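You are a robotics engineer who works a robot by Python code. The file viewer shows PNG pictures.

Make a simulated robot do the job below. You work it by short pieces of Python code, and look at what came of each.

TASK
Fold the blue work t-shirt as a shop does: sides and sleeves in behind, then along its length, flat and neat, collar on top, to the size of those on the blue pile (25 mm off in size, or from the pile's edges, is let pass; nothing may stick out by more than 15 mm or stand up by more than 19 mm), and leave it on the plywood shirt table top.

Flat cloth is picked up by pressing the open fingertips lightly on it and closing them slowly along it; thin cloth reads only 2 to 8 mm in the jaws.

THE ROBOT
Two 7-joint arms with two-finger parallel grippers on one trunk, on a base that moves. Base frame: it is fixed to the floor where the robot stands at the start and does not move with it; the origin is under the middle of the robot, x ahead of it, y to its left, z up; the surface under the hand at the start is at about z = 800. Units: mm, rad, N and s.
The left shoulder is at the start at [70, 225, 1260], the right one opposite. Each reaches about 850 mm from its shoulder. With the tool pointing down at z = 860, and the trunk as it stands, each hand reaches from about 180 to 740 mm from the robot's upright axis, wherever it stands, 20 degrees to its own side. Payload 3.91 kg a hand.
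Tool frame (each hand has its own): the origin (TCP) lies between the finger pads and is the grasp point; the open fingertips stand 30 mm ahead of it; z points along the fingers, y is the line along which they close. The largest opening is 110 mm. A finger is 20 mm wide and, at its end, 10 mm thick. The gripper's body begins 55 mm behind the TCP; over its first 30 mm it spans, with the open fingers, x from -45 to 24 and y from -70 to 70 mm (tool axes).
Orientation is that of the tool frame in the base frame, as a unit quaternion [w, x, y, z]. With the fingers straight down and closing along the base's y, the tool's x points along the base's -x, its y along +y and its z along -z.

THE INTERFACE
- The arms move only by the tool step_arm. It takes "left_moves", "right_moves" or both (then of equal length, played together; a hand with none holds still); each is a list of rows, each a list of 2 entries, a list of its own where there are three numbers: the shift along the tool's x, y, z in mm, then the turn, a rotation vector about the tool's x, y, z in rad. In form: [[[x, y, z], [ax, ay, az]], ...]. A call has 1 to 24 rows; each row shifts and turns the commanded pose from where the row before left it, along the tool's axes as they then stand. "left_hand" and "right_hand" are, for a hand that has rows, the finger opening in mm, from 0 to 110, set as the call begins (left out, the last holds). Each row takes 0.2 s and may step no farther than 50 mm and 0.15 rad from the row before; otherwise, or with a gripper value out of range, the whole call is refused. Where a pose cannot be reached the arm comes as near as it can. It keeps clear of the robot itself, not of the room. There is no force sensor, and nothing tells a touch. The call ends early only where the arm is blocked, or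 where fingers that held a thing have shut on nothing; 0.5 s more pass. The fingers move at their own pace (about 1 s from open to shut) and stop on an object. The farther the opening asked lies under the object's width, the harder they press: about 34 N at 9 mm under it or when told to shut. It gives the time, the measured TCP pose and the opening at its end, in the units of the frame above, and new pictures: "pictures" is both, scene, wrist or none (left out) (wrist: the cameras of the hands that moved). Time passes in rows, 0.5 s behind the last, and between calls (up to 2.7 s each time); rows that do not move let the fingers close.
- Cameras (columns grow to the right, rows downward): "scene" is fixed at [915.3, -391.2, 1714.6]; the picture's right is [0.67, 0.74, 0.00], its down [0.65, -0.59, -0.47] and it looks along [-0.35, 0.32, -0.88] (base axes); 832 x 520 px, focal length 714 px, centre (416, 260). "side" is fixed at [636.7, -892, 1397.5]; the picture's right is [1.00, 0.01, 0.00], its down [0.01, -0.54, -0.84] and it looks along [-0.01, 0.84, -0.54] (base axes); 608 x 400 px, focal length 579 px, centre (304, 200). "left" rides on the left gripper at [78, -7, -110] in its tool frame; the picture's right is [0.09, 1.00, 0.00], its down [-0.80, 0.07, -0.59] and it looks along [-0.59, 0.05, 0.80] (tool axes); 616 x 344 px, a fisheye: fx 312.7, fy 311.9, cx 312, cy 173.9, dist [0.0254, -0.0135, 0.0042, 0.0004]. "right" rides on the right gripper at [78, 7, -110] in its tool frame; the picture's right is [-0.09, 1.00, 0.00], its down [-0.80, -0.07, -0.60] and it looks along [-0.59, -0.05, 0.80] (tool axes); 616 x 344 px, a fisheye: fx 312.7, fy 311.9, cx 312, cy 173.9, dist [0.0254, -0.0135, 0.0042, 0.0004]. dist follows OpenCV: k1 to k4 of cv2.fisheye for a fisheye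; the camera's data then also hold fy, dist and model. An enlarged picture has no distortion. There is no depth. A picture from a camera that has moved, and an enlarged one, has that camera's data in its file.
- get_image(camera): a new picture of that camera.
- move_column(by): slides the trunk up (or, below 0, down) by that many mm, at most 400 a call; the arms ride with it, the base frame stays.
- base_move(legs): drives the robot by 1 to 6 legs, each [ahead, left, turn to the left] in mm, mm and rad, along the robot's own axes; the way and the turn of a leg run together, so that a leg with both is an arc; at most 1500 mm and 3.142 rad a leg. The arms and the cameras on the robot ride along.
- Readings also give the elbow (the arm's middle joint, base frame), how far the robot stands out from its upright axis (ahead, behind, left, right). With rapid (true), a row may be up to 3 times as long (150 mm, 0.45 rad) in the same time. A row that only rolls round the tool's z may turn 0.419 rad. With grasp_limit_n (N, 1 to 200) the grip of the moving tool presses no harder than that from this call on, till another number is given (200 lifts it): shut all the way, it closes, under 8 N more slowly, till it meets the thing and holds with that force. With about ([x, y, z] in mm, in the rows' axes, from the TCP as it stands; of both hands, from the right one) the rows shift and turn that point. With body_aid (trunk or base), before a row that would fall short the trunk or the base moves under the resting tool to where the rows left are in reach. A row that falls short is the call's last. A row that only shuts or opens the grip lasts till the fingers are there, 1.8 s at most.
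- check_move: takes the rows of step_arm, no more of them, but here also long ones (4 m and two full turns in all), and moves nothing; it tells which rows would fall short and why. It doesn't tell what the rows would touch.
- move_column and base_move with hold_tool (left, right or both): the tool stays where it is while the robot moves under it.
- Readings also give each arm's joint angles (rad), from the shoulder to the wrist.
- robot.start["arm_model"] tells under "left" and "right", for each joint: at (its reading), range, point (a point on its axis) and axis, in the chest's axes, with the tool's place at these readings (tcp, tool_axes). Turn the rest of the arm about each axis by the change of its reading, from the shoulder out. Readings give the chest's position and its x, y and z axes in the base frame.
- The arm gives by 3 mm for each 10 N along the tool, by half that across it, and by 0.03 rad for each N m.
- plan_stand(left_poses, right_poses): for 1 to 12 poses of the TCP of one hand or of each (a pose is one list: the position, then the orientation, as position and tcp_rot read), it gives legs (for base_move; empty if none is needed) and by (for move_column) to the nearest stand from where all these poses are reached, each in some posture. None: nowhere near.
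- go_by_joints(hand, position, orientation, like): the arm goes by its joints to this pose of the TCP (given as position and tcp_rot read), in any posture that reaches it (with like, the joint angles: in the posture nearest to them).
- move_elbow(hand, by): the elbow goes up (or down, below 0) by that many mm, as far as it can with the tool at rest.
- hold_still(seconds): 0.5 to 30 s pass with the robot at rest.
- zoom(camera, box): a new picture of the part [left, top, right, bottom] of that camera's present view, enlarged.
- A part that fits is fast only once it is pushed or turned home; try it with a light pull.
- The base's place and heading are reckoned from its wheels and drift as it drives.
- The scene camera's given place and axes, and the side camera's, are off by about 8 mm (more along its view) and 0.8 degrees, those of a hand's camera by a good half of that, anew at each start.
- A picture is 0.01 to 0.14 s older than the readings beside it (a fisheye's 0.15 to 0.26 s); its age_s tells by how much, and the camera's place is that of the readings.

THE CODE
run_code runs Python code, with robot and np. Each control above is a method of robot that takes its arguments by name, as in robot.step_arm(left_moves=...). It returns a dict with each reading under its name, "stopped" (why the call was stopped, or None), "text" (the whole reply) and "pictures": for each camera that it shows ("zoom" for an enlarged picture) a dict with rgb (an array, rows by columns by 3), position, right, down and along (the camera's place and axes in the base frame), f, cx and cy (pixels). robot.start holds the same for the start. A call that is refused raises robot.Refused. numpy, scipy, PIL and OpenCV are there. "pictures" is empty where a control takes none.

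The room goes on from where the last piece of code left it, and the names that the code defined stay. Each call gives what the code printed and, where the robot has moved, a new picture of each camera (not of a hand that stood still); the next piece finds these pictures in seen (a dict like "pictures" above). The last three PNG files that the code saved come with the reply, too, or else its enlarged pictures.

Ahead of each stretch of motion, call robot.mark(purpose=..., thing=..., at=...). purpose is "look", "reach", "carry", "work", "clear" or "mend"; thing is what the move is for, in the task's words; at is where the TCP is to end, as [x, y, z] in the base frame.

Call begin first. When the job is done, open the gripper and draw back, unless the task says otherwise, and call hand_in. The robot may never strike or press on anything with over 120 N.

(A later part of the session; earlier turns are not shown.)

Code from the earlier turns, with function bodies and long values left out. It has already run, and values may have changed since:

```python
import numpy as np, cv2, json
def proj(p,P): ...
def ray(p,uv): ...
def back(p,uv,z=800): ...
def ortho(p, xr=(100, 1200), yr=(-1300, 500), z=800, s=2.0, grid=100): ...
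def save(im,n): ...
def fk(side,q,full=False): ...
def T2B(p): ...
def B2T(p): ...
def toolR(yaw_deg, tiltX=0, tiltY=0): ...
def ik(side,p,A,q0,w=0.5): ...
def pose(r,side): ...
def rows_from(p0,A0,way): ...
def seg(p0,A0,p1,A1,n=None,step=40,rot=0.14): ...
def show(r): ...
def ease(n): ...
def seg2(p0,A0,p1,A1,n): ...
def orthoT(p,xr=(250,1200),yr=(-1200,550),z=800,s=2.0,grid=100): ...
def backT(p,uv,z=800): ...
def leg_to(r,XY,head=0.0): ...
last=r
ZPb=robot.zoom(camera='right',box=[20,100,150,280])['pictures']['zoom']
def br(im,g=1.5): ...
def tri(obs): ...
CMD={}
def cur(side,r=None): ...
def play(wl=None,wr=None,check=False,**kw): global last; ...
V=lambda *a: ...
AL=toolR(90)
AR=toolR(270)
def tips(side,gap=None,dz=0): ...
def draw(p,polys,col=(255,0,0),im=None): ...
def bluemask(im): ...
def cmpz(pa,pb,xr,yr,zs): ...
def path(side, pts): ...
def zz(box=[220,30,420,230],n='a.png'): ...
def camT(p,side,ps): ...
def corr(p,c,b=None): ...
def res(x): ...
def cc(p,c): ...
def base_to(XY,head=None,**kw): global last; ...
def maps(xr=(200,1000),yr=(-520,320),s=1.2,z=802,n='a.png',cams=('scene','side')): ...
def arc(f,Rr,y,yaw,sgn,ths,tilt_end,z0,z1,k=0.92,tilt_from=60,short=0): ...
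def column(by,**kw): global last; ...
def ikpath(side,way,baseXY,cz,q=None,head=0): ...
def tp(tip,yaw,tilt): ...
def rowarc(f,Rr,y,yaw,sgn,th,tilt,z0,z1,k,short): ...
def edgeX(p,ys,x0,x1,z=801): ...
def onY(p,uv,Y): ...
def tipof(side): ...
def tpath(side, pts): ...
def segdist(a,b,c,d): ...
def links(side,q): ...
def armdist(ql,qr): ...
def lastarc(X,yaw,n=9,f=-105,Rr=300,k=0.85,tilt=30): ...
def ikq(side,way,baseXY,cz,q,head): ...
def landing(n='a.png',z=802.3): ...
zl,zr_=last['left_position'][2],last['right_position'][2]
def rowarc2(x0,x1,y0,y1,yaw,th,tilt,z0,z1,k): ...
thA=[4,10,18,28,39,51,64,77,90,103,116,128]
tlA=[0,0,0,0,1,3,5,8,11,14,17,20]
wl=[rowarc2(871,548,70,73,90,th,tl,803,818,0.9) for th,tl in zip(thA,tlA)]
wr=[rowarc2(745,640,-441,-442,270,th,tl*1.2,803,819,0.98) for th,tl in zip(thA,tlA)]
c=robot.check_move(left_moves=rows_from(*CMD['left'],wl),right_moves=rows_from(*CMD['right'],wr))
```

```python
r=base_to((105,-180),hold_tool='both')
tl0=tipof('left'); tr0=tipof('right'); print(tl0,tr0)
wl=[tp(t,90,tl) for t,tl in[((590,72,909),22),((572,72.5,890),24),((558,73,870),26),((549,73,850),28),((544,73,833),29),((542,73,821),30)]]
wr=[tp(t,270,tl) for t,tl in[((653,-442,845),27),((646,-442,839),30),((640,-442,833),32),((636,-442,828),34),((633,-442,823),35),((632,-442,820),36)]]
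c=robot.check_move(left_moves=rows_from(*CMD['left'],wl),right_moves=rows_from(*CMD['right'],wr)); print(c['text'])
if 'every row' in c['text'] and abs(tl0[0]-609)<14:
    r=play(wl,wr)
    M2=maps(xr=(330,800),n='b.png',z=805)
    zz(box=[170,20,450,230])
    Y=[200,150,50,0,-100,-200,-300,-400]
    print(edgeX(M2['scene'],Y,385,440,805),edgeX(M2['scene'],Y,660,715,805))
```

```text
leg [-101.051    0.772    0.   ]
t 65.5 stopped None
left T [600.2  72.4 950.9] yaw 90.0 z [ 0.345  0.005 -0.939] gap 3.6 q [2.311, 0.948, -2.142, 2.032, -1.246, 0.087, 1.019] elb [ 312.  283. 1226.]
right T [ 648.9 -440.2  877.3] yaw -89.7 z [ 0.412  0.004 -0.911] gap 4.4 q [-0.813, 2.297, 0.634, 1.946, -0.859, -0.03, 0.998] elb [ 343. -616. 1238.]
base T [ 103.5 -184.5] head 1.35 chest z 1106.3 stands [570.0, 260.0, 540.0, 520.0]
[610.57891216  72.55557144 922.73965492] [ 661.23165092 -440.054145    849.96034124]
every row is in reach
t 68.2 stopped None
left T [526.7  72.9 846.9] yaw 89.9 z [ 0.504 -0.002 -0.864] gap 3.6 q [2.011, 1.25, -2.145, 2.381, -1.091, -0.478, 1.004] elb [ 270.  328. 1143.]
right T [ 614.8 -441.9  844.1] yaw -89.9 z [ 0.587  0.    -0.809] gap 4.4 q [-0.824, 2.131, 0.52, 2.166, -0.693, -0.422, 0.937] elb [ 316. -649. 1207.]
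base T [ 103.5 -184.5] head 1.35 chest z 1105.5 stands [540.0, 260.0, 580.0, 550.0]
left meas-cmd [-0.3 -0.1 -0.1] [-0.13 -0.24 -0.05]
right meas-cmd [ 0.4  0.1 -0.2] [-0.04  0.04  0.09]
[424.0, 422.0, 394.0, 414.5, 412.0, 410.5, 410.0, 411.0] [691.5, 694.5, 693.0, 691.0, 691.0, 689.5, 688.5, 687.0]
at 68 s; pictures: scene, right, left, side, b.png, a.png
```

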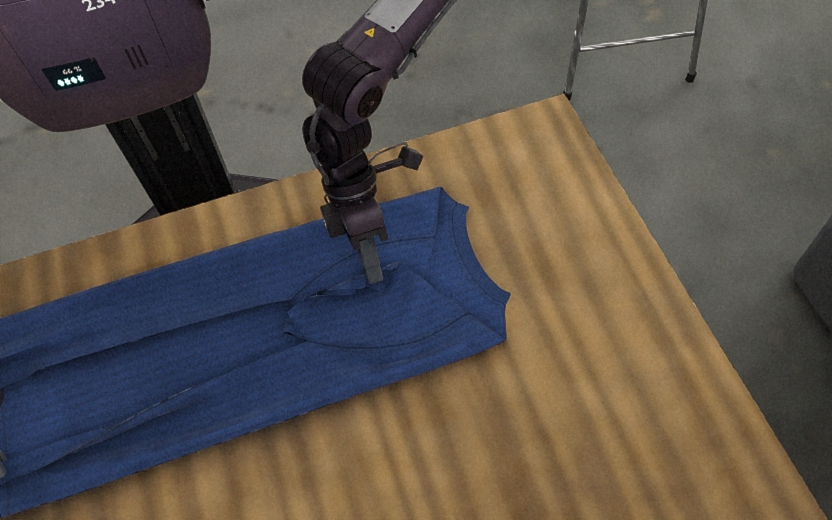

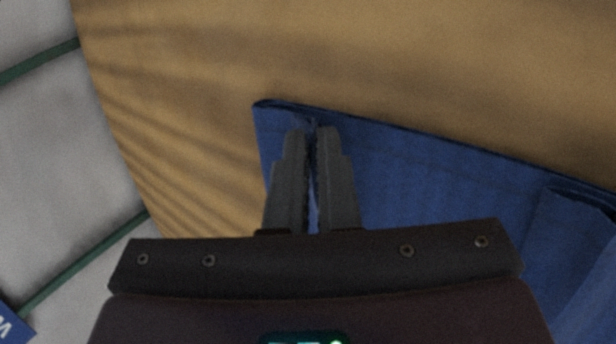

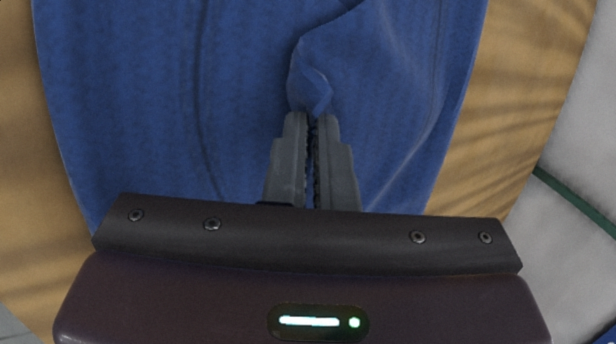

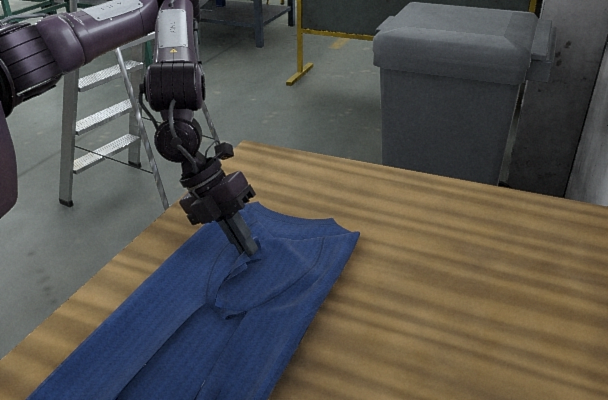

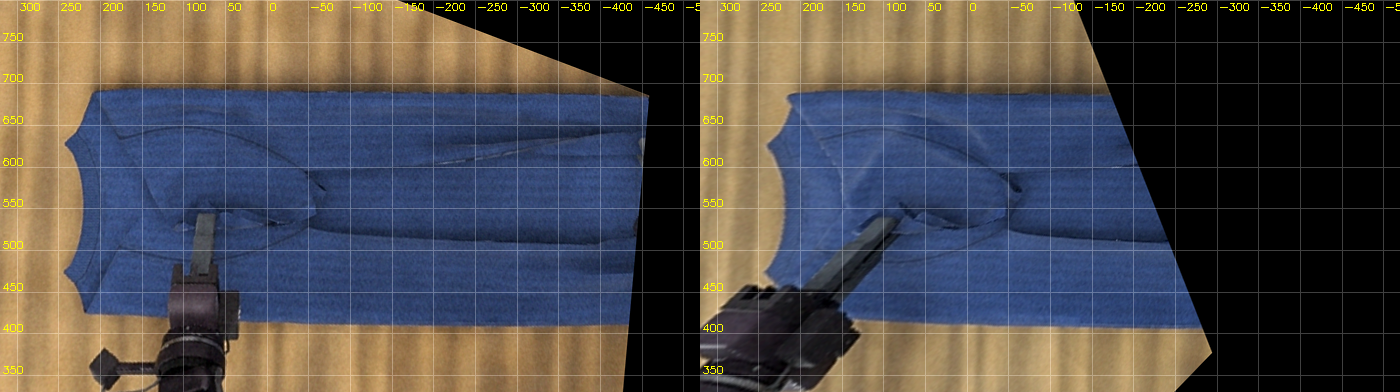

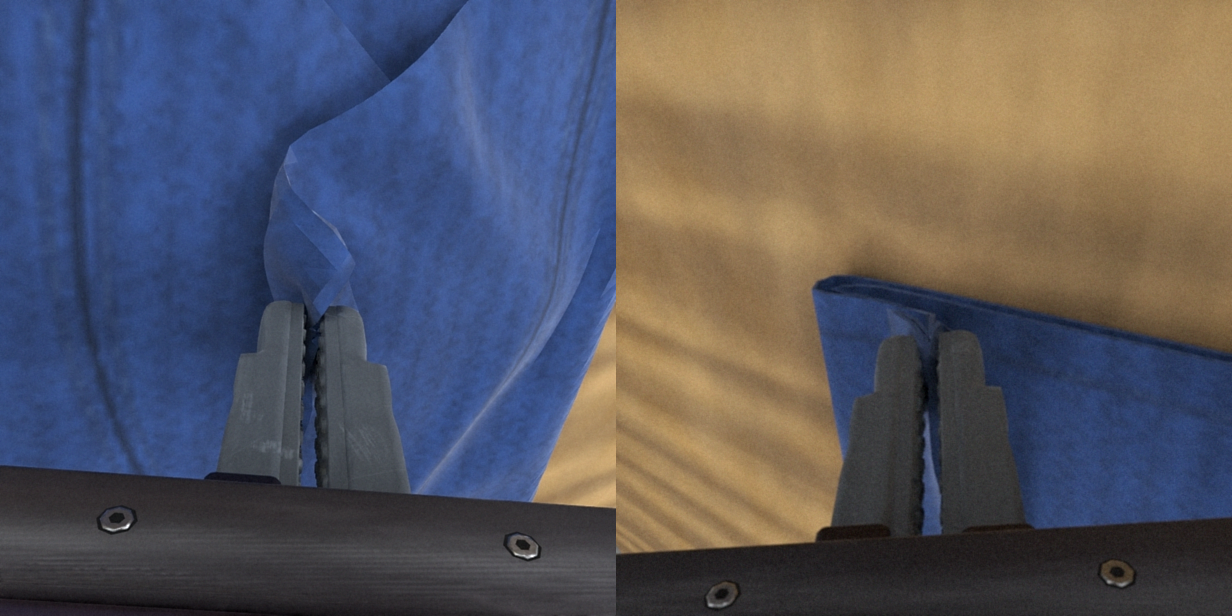

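```python
robot.mark(purpose='clear',thing='far side and sleeve of the blue work t-shirt',at=T2B([425,70,875]).tolist())
wl=tpath('left',[((542,73,821),90,30,1),((540,73,819),90,22,1),((536,73,816.5),90,14,1),((530,72.5,814),90,7,1),((520,72,812),90,0,1),((480,70,810.5),90,0,4),((442,68,810),90,0,4),((428,68,826),90,0,1),((425,70,848),90,0,1)])
wr=tpath('right',[((632,-442,820),270,36,1),((631,-441,818),270,28,1),((629,-439,815),270,20,1),((626,-437,812),270,12,1),((620,-435,809.5),270,4,1),((590,-433,807),270,0,4),((558,-433,806.5),270,0,4),((550,-433,824),270,0,1),((548,-430,848),270,0,1)])
c=robot.check_move(left_moves=rows_from(*CMD['left'],wl),right_moves=rows_from(*CMD['right'],wr)); print(c['text'])
if 'every row' in c['text']:
    r=play(wl,wr,left_hand=18,right_hand=18)
    M2=maps(xr=(330,800),n='b.png',z=805)
    za=robot.zoom(camera='left',box=[300,0,540,240])['pictures']['zoom']
    zb=robot.zoom(camera='right',box=[90,40,290,240])['pictures']['zoom']
    zc=robot.zoom(camera='side',box=[170,190,370,350])['pictures']['zoom']
    save(br(np.hstack([za['rgb'],zb['rgb']]),1.6),'a.png'); save(br(zc['rgb'],1.6),'c.png')
```

```text
every row is in reach
t 72.2 stopped None
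left T [424.6  70.  877.5] yaw 90.0 z [ 0.003  0.001 -1.   ] gap 17.6 q [2.201, 1.168, -2.1, 2.435, -1.429, 0.19, 1.203] elb [ 280.  318. 1178.]
right T [ 548.4 -430.1  878.6] yaw -90.1 z [-0.001  0.003 -1.   ] gap 18.4 q [-0.763, 2.334, 0.658, 2.014, -1.101, 0.361, 1.061] elb [ 341. -609. 1252.]
base T [ 103.5 -184.5] head 1.35 chest z 1106.9 stands [500.0, 260.0, 560.0, 510.0]
left meas-cmd [-0.4 -0.  -0.5] [ 0.03 -0.16  0.  ]
right meas-cmd [ 0.4 -0.1  0.6] [ 0.16  0.03 -0.09]
at 72 s; pictures: scene, right, left, side, b.png, a.png, c.png
```

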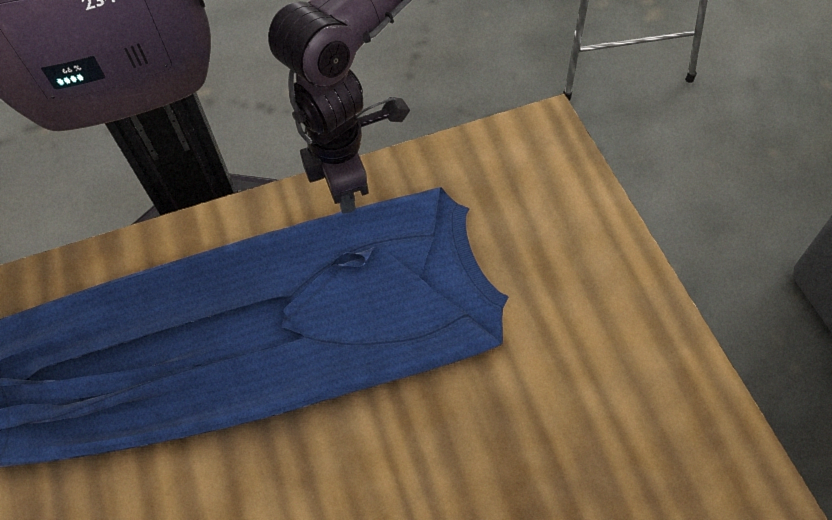

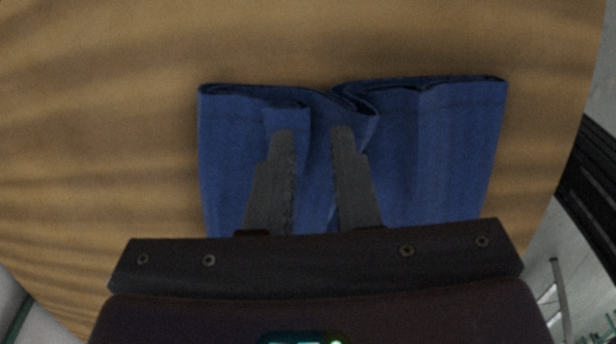

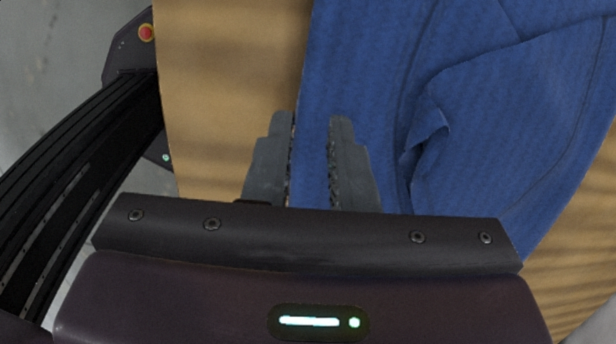

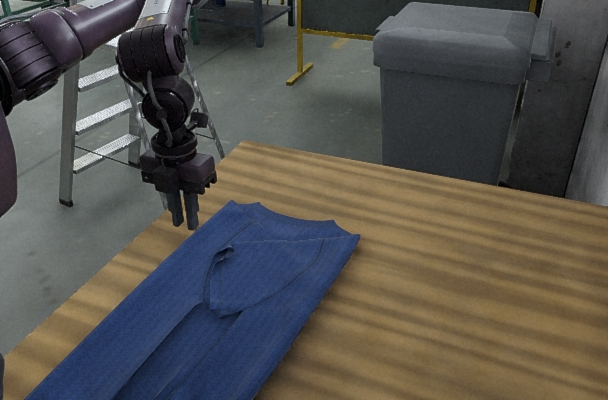

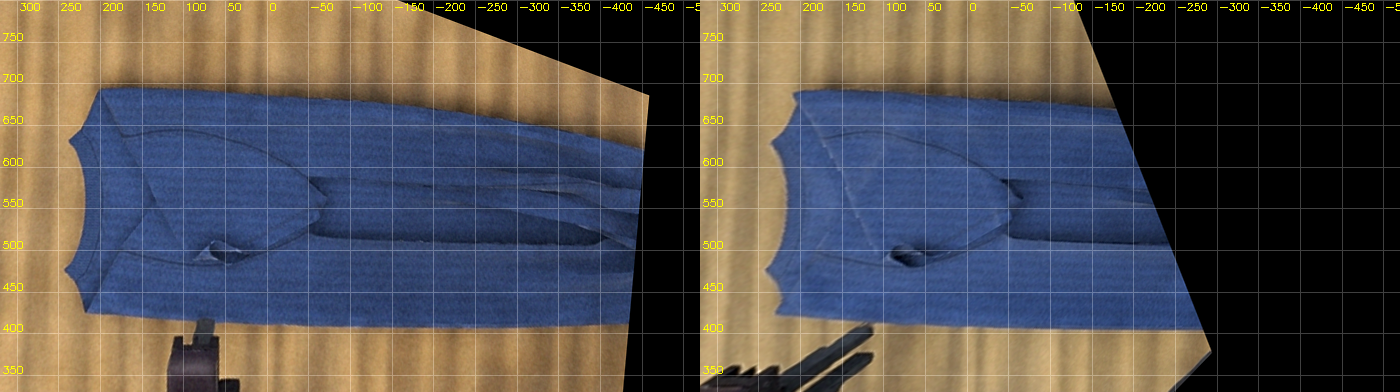

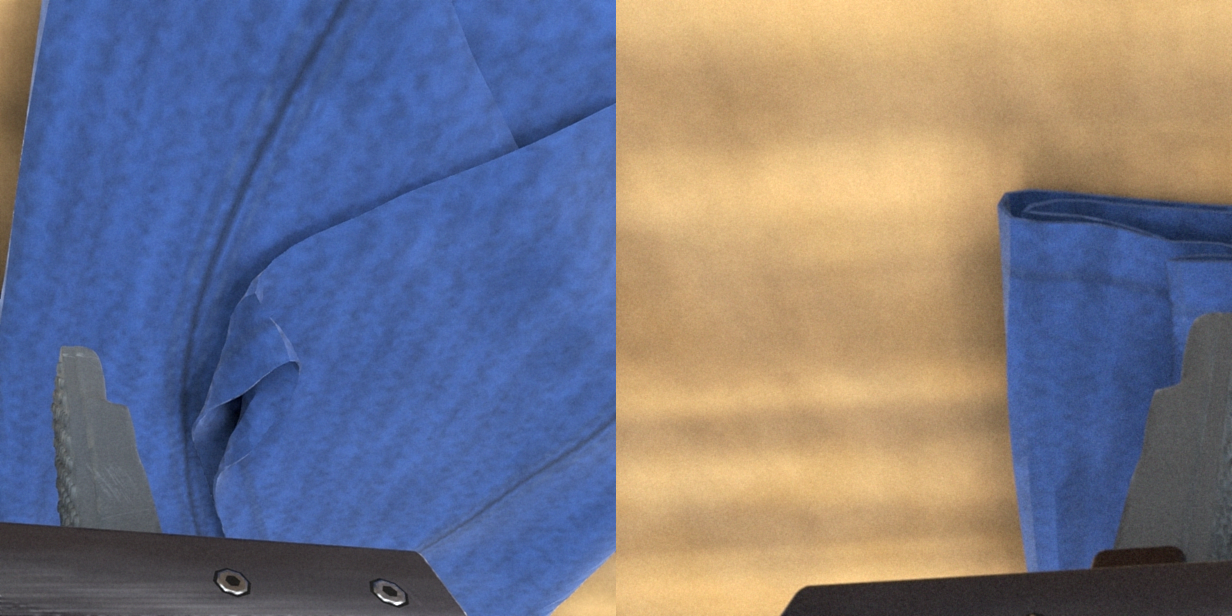

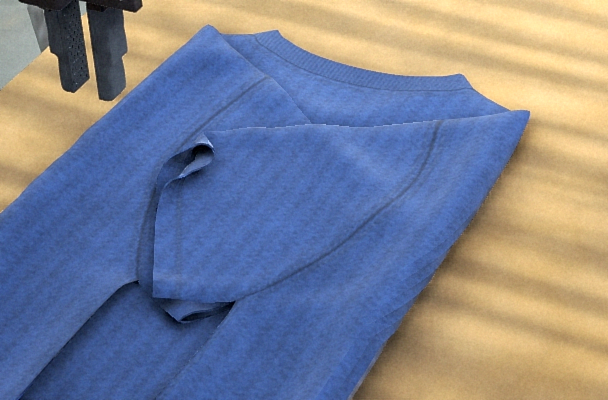

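```python
zb=cc(robot.zoom(camera='right',box=[185,50,405,190])['pictures']['zoom'],'right')
zb2=cc(robot.zoom(camera='right',box=[300,50,520,190])['pictures']['zoom'],'right')
zd=cc(robot.zoom(camera='scene',box=[0,290,300,480])['pictures']['zoom'],'scene')
save(br(np.hstack([zb['rgb'],zb2['rgb']]),1.7),'a.png'); save(br(zd['rgb'],1.7),'b.png')
save(np.hstack([br(orthoT(cc(seen['right'],'right'),(380,720),(-490,-150),806,0.5,20),1.7),br(orthoT(zd,(380,720),(-490,-150),806,0.5,20),1.7)]),'c.png')
```

```text
at 72 s; pictures: a.png, b.png, c.png
```

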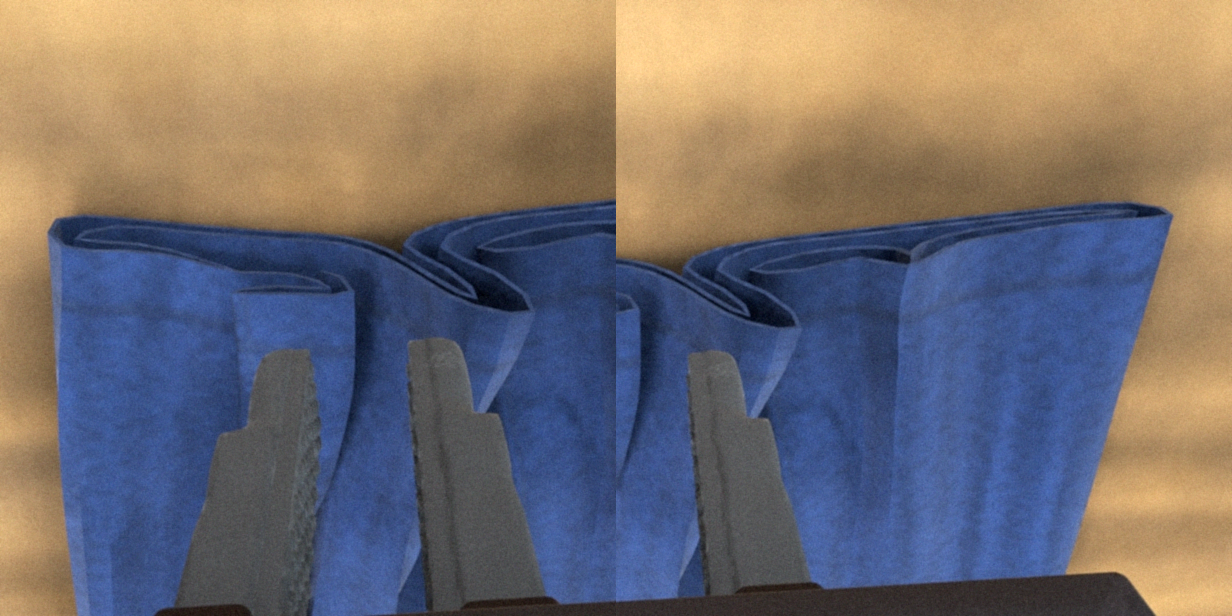

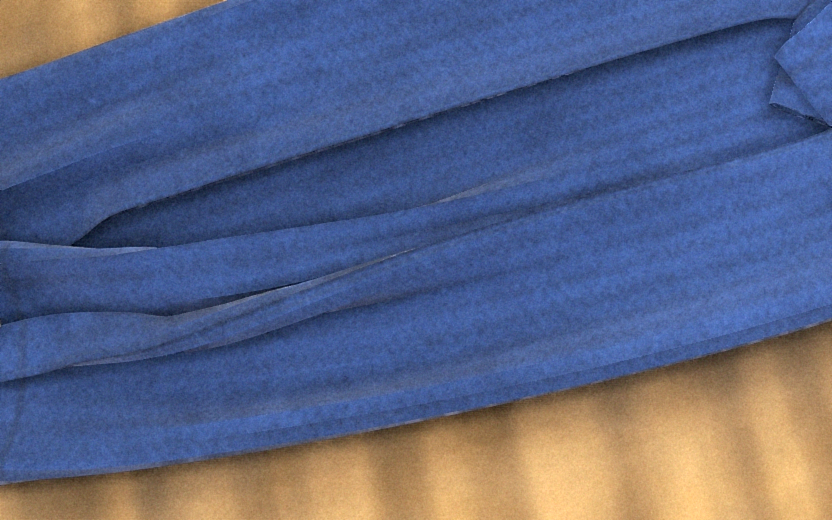

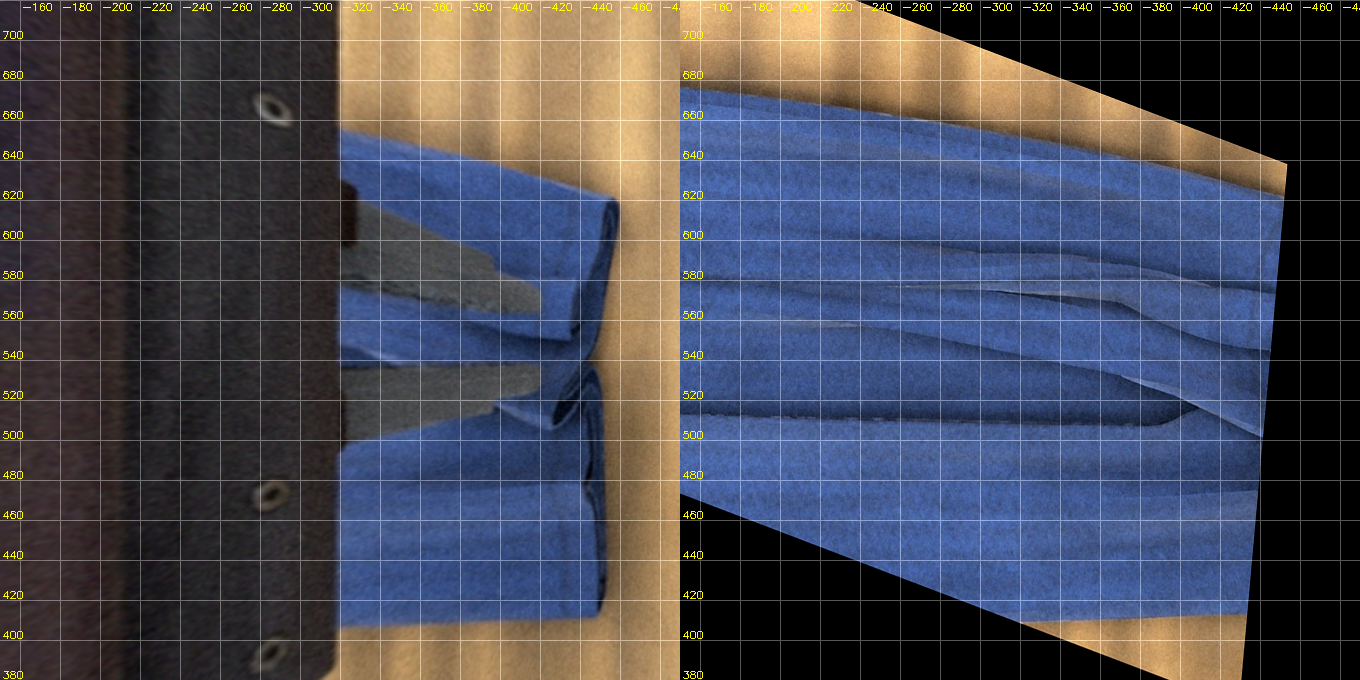

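```python
robot.mark(purpose='mend',thing='far hem corner of the blue work t-shirt',at=T2B([667,-431,833]).tolist())
wr=tpath('right',[((598,-428,842),265,0,3),((601,-428,815),264,0,2),((601,-428,803.5),264,0,2)])
r=play(None,wr,right_hand=8)
z0=last['right_position'][2]; print('contact z',z0)
```

```text
t 74.6 stopped None
left T [424.5  70.7 877.9] yaw 90.0 z [ 0.002 -0.001 -1.   ] gap 17.6 q [2.201, 1.169, -2.1, 2.435, -1.431, 0.192, 1.201] elb [ 279.  319. 1177.]
right T [ 601.7 -427.2  834.7] yaw -95.7 z [-0.004 -0.002 -1.   ] gap 7.4 q [-0.956, 2.47, 0.661, 1.778, -0.998, 0.363, 1.11] elb [ 387. -577. 1234.]
base T [ 103.5 -184.5] head 1.35 chest z 1107.0 stands [550.0, 260.0, 560.0, 480.0]
left meas-cmd [-0.5  0.7 -0.1] [-0.06 -0.09  0.  ]
right meas-cmd [0.7 0.8 1.2] [-0.11  0.23  0.28]
contact z 834.7
at 75 s; pictures: scene, right, side
```

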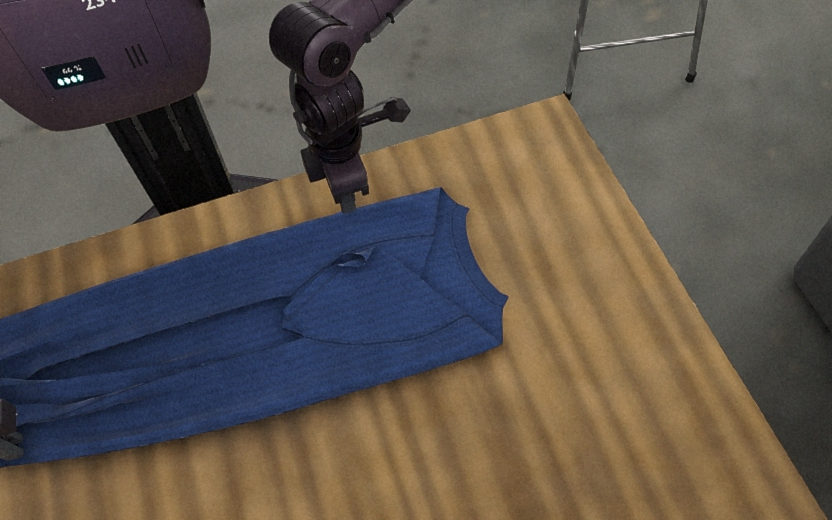

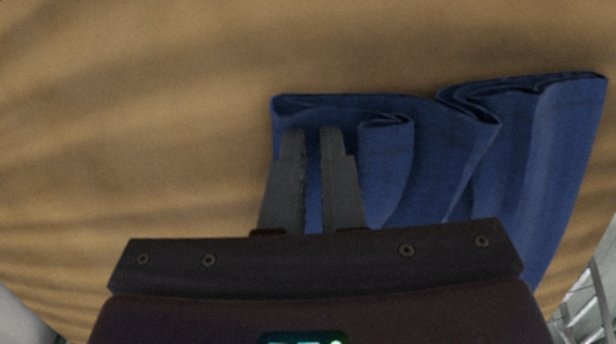

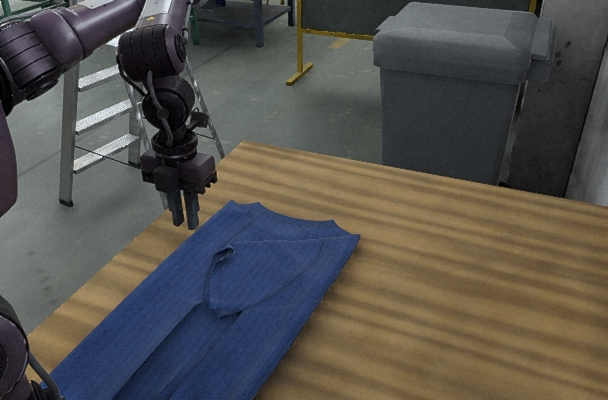

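```python
for tl in(0,3,5,8,11):
    dz=14*np.sin(np.radians(tl))
    wr=tpath('right',[((606,-428,802.5),265,0,1),((667,-431,802.5+dz),275,tl,8)])
    c=robot.check_move(right_moves=rows_from(*CMD['right'],wr)); print(tl,c['text'])
    if 'every row' in c['text']: break
if 'every row' in c['text']:
    r=play(None,wr)
    zb=cc(robot.zoom(camera='right',box=[250,30,616,230])['pictures']['zoom'],'right')
    zd=cc(robot.zoom(camera='scene',box=[0,290,340,520])['pictures']['zoom'],'scene')
    save(br(zb['rgb'],1.7),'a.png'); save(br(zd['rgb'],1.7),'c.png')
    M2=maps(xr=(330,800),n='b.png',z=805)
```

```text
0 every row is in reach
t 77.0 stopped None
left T [424.4  70.8 878.1] yaw 90.0 z [ 0.002 -0.001 -1.   ] gap 17.6 q [2.203, 1.169, -2.098, 2.436, -1.433, 0.194, 1.201] elb [ 278.  318. 1177.]
right T [ 667.2 -430.4  834.7] yaw -84.9 z [-0.003  0.002 -1.   ] gap 7.6 q [-1.136, 2.553, 0.815, 1.445, -1.112, 0.415, 0.745] elb [ 419. -553. 1202.]
base T [ 103.5 -184.5] head 1.35 chest z 1106.4 stands [620.0, 260.0, 560.0, 460.0]
left meas-cmd [-0.6  0.8  0.1] [-0.06 -0.09  0.  ]
right meas-cmd [0.2 0.6 2.2] [0.12 0.19 0.09]
at 77 s; pictures: scene, right, side, a.png, c.png, b.png
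```

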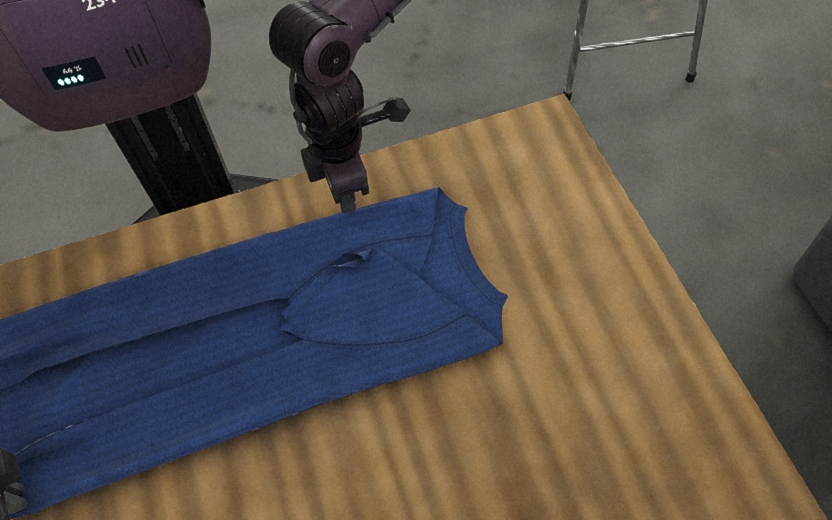

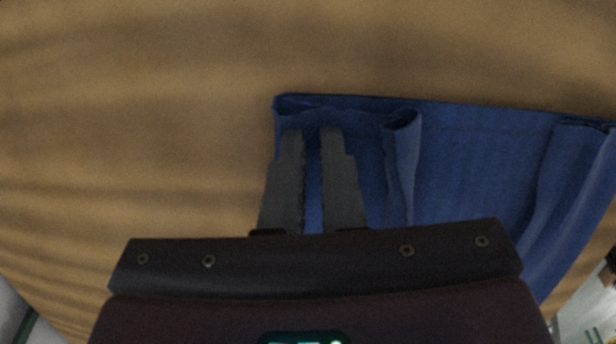

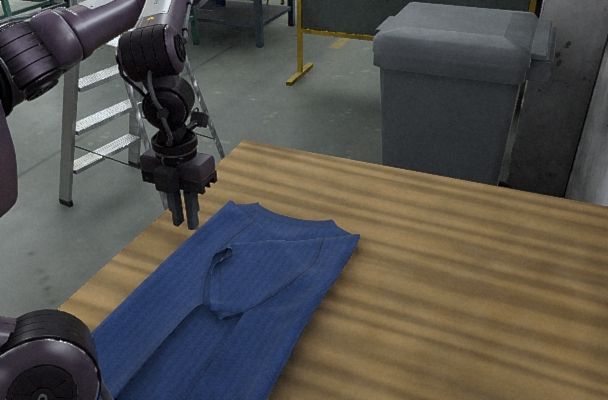

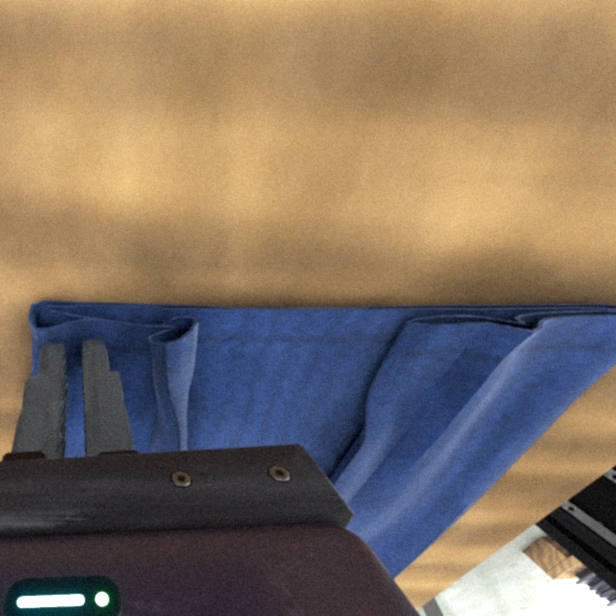

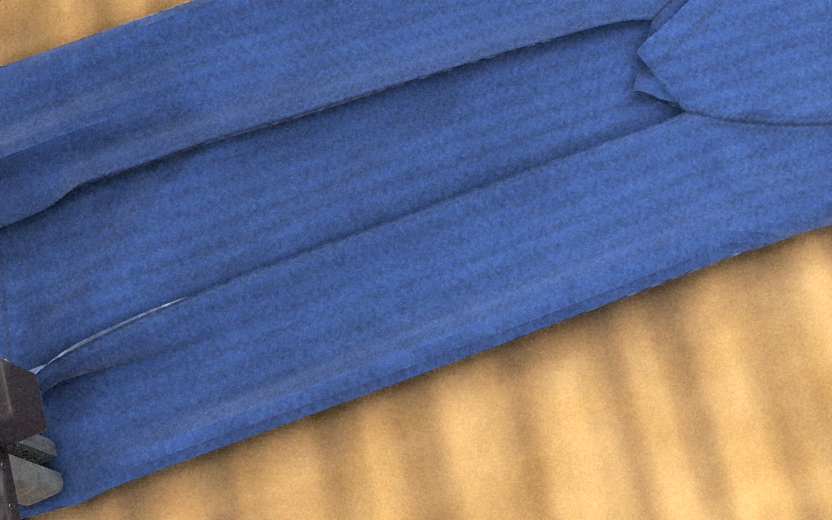

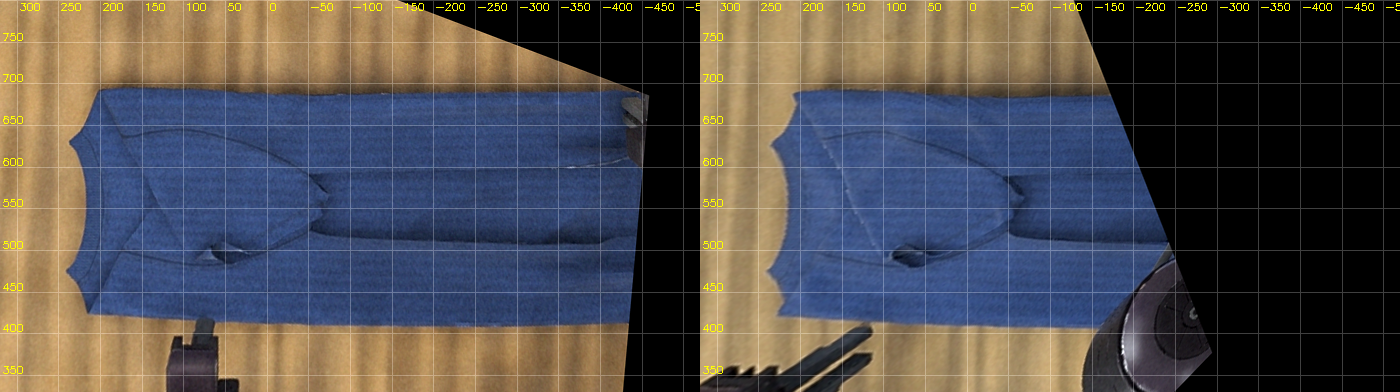

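```python
za=cc(robot.zoom(camera='left',box=[375,85,485,205])['pictures']['zoom'],'left')
zc=cc(robot.zoom(camera='side',box=[180,220,280,300])['pictures']['zoom'],'side')
zd=cc(robot.zoom(camera='scene',box=[290,220,430,308])['pictures']['zoom'],'scene')
save(br(za['rgb'],1.7),'a.png'); save(br(zc['rgb'],1.7),'b.png'); save(br(zd['rgb'],1.7),'c.png')
Yh=backT(zb,(300,306),801.5)[1]
print(Yh,onY(zb,[(150,337),(165,343),(198,322),(185,320),(120,330),(32,310),(410,322),(535,327)],Yh).round(1))
```

```text
-457.84731065774616 [[ 638.4 -457.8  831.8]
 [ 633.8 -457.8  836.7]
 [ 616.2 -457.8  818.4]
 [ 621.  -457.8  816.4]
 [ 649.  -457.8  825.7]
 [ 685.6 -457.8  805.3]
 [ 529.6 -457.8  818.9]
 [ 484.  -457.8  823.9]]
at 77 s; pictures: a.png, b.png, c.png
```

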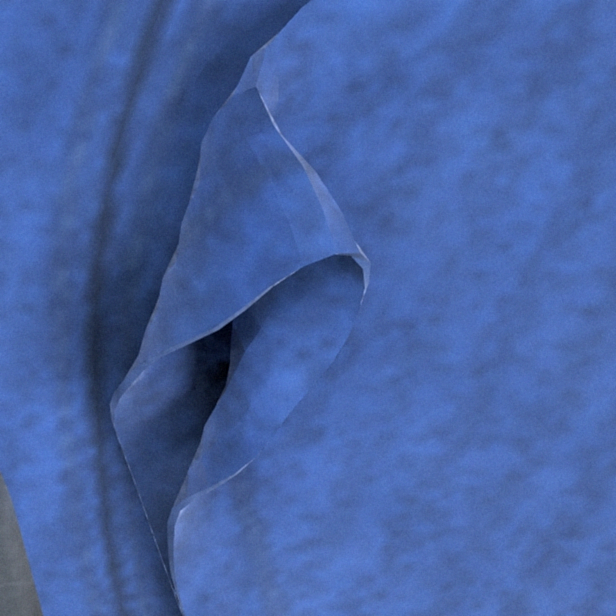

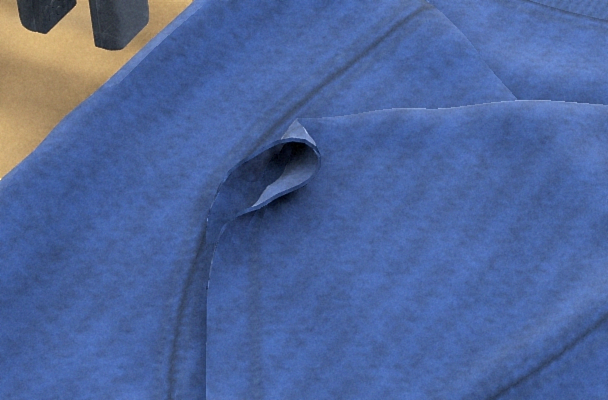

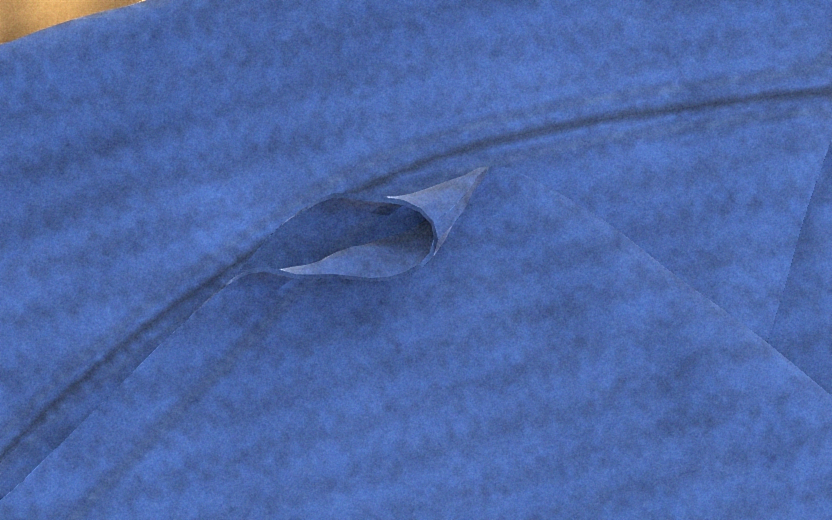

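```python
print('tip',tri([(za,(368,268)),(zc,(321,157)),(zd,(434,256))]))
print('top fold',tri([(za,(255,80)),(zc,(297,119)),(zd,(486,168))]))
print('low',tri([(za,(112,405)),(zc,(235,168)),(zd,(335,196))]))
print('end',tri([(za,(180,512)),(zc,(237,215)),(zd,(281,270))]))
```

```text
tip (array([516.2,  64.2, 819.7]), array([1.1, 1.4, 1.2]))
top fold (array([494.9,  85.8, 814.2]), array([1.5, 2. , 2.3]))
low (array([490.9,  44.8, 821.5]), array([7.4, 4.7, 3.1]))
end (array([504.9,  25.7, 820.8]), array([5.8, 2.4, 3.7]))
at 77 s; pictures: none, as the robot has not moved
```

```python
robot.mark(purpose='work',thing='smooth the far sleeve tip and side edge of the blue work t-shirt',at=T2B([445,58,872]).tolist())
wl=tpath('left',[((535,62,842),90,0,4),((546,62,826),90,0,1),((546,62,812),90,0,2),((520,61,811.5),90,0,2),((490,59,810.5),90,0,3),((452,57,810),90,0,3),((443,57,824),90,0,1),((440,60,845),90,0,1)])
wr=tpath('right',[((667,-431,809),274,0,1),((665,-433,815),272,0,1),((640,-435,814),270,0,3),((615,-435,812),270,0,3),((595,-435,809),270,0,3),((568,-435,808),270,0,4),((560,-433,824),270,0,1),((558,-428,845),270,0,1)])
c=robot.check_move(left_moves=rows_from(*CMD['left'],wl),right_moves=rows_from(*CMD['right'],wr)); print(c['text'])
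if 'every row' in c['text']:
    r=play(wl,wr)
    M2=maps(xr=(330,800),n='b.png',z=805)
    za=robot.zoom(camera='left',box=[300,0,540,240])['pictures']['zoom']
    zb=robot.zoom(camera='right',box=[90,40,330,240])['pictures']['zoom']
    zc=robot.zoom(camera='side',box=[170,190,370,350])['pictures']['zoom']
    save(br(np.hstack([za['rgb'],zb['rgb']]),1.6),'a.png'); save(br(zc['rgb'],1.6),'c.png')
```

```text
every row is in reach
t 81.0 stopped None
left T [439.7  59.9 875.2] yaw 90.0 z [ 0.002 -0.001 -1.   ] gap 17.6 q [2.222, 1.084, -2.145, 2.386, -1.37, 0.204, 1.222] elb [ 296.  307. 1191.]
right T [ 558.5 -428.2  875.1] yaw -89.8 z [ 0.001 -0.003 -1.   ] gap 7.6 q [-0.866, 2.306, 0.782, 1.963, -1.189, 0.325, 1.023] elb [ 350. -614. 1232.]
base T [ 103.5 -184.5] head 1.35 chest z 1105.6 stands [510.0, 260.0, 550.0, 520.0]
left meas-cmd [-0.3 -0.1  0.2] [-0.06 -0.09  0.  ]
right meas-cmd [ 0.5 -0.2  0.1] [-0.16 -0.03  0.16]
at 81 s; pictures: scene, right, left, side, b.png, a.png, c.png
```

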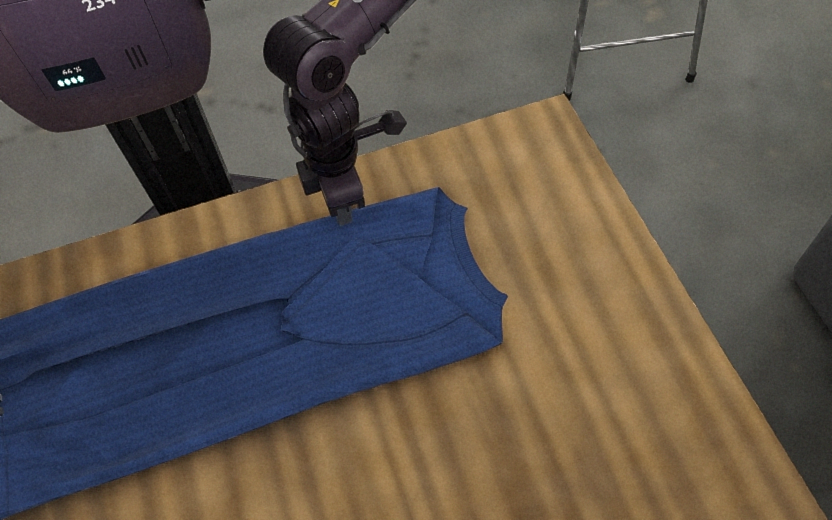

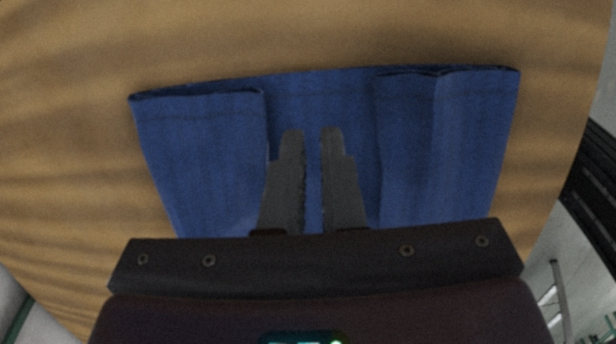

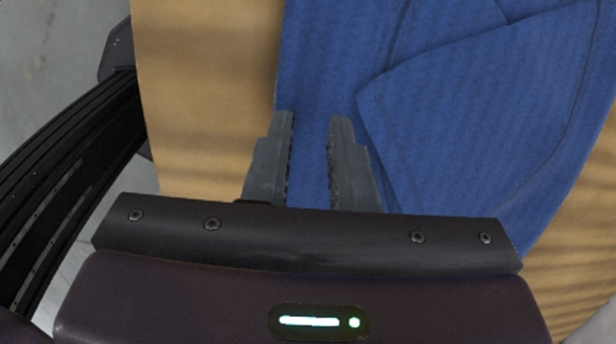

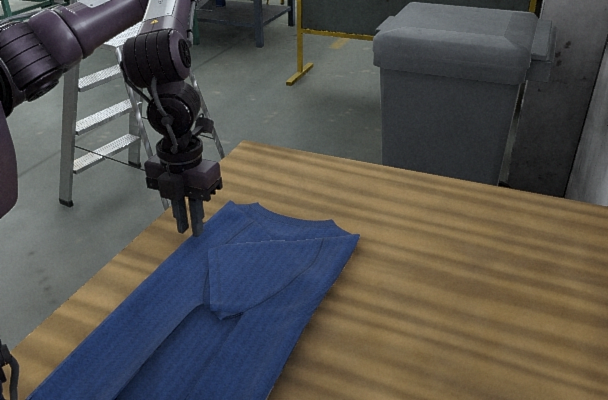

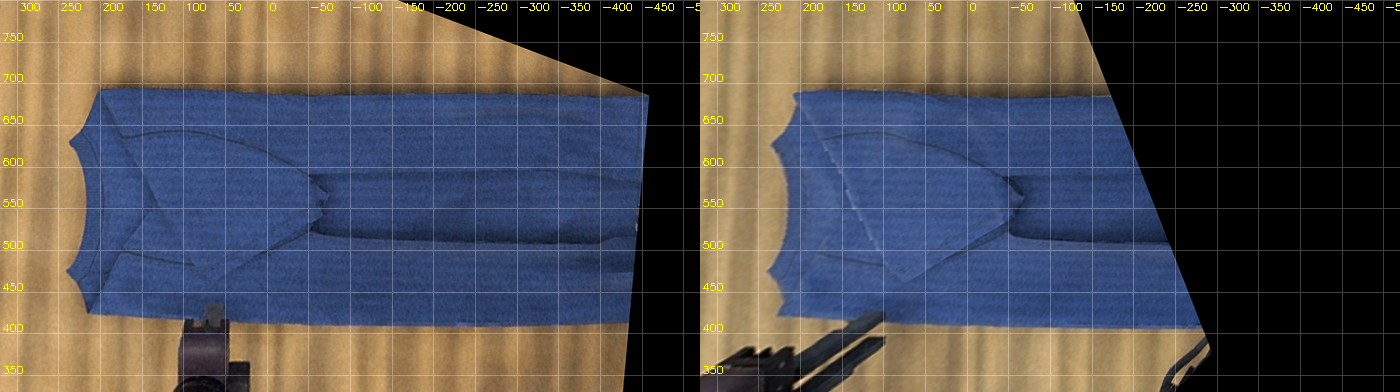

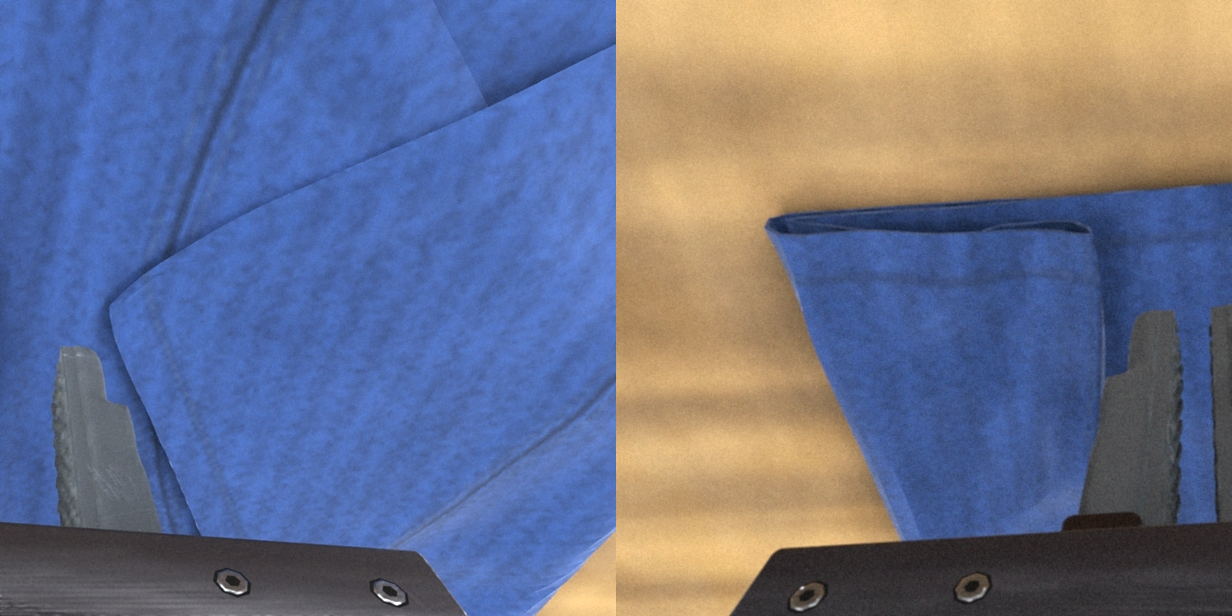

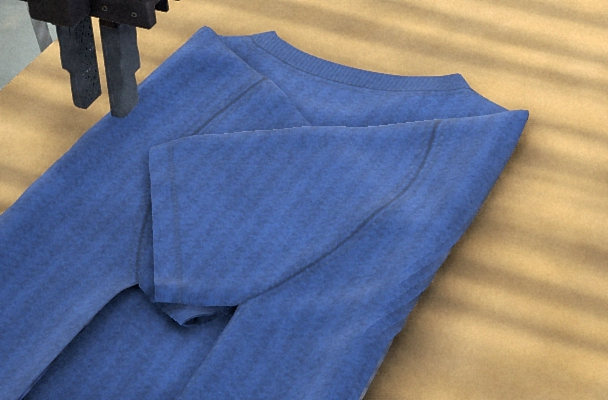

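```python
zpb=cc(ZPb,'right')
for uv in[(124,147),(149,134),(181,121),(206,110),(235,99)]:
    print(uv,[backT(zpb,uv,z)[:2].round(0).tolist() for z in(802,808,814,820,826,832)])
save(br(cv2.resize(ZPb['rgb'][60:260,90:400],None,fx=4,fy=4,interpolation=cv2.INTER_CUBIC),1.8),'a.png')
Y=[200,150,100,50,0,-50,-100,-150,-200,-300,-400]
print(edgeX(M2['scene'],Y,395,440,805)); print(edgeX(M2['scene'],Y,660,715,805))
pr=cc(seen['right'],'right'); print('hem',backT(pr,[(129,97),(200,82),(320,69),(420,65),(520,69)],802).round(1))
zs=cc(robot.zoom(camera='scene',box=[370,160,560,370])['pictures']['zoom'],'scene')
zd=cc(robot.zoom(camera='side',box=[200,180,380,280])['pictures']['zoom'],'side')
save(np.hstack([br(orthoT(zs,(400,720),(100,270),804,0.4,20),1.6),br(orthoT(zd,(400,720),(100,270),804,0.4,20),1.6)]),'b.png')
```

```text
(124, 147) [[593.0, -1065.0], [591.0, -1056.0], [588.0, -1048.0], [585.0, -1040.0], [583.0, -1031.0], [580.0, -1023.0]]
(149, 134) [[586.0, -1044.0], [584.0, -1036.0], [581.0, -1028.0], [579.0, -1020.0], [577.0, -1012.0], [574.0, -1003.0]]
(181, 121) [[580.0, -1020.0], [578.0, -1012.0], [575.0, -1004.0], [573.0, -997.0], [571.0, -989.0], [568.0, -981.0]]
(206, 110) [[574.0, -1001.0], [572.0, -993.0], [570.0, -986.0], [568.0, -978.0], [566.0, -971.0], [563.0, -964.0]]
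(235, 99) [[569.0, -980.0], [567.0, -973.0], [565.0, -966.0], [563.0, -959.0], [561.0, -952.0], [559.0, -944.0]]
[423.5, 420.5, 417.0, 415.5, 412.5, 411.5, 410.5, 410.0, 409.5, 410.0, 412.0]
[692.0, 695.0, 693.5, 691.0, 687.5, 686.5, 687.5, 688.0, 688.0, 688.0, 710.0]
hem [[ 685.4 -457.6  802. ]
 [ 628.6 -459.1  802. ]
 [ 551.5 -458.4  802. ]
 [ 488.7 -458.2  802. ]
 [ 412.2 -457.1  802. ]]
at 81 s; pictures: a.png, b.png
```

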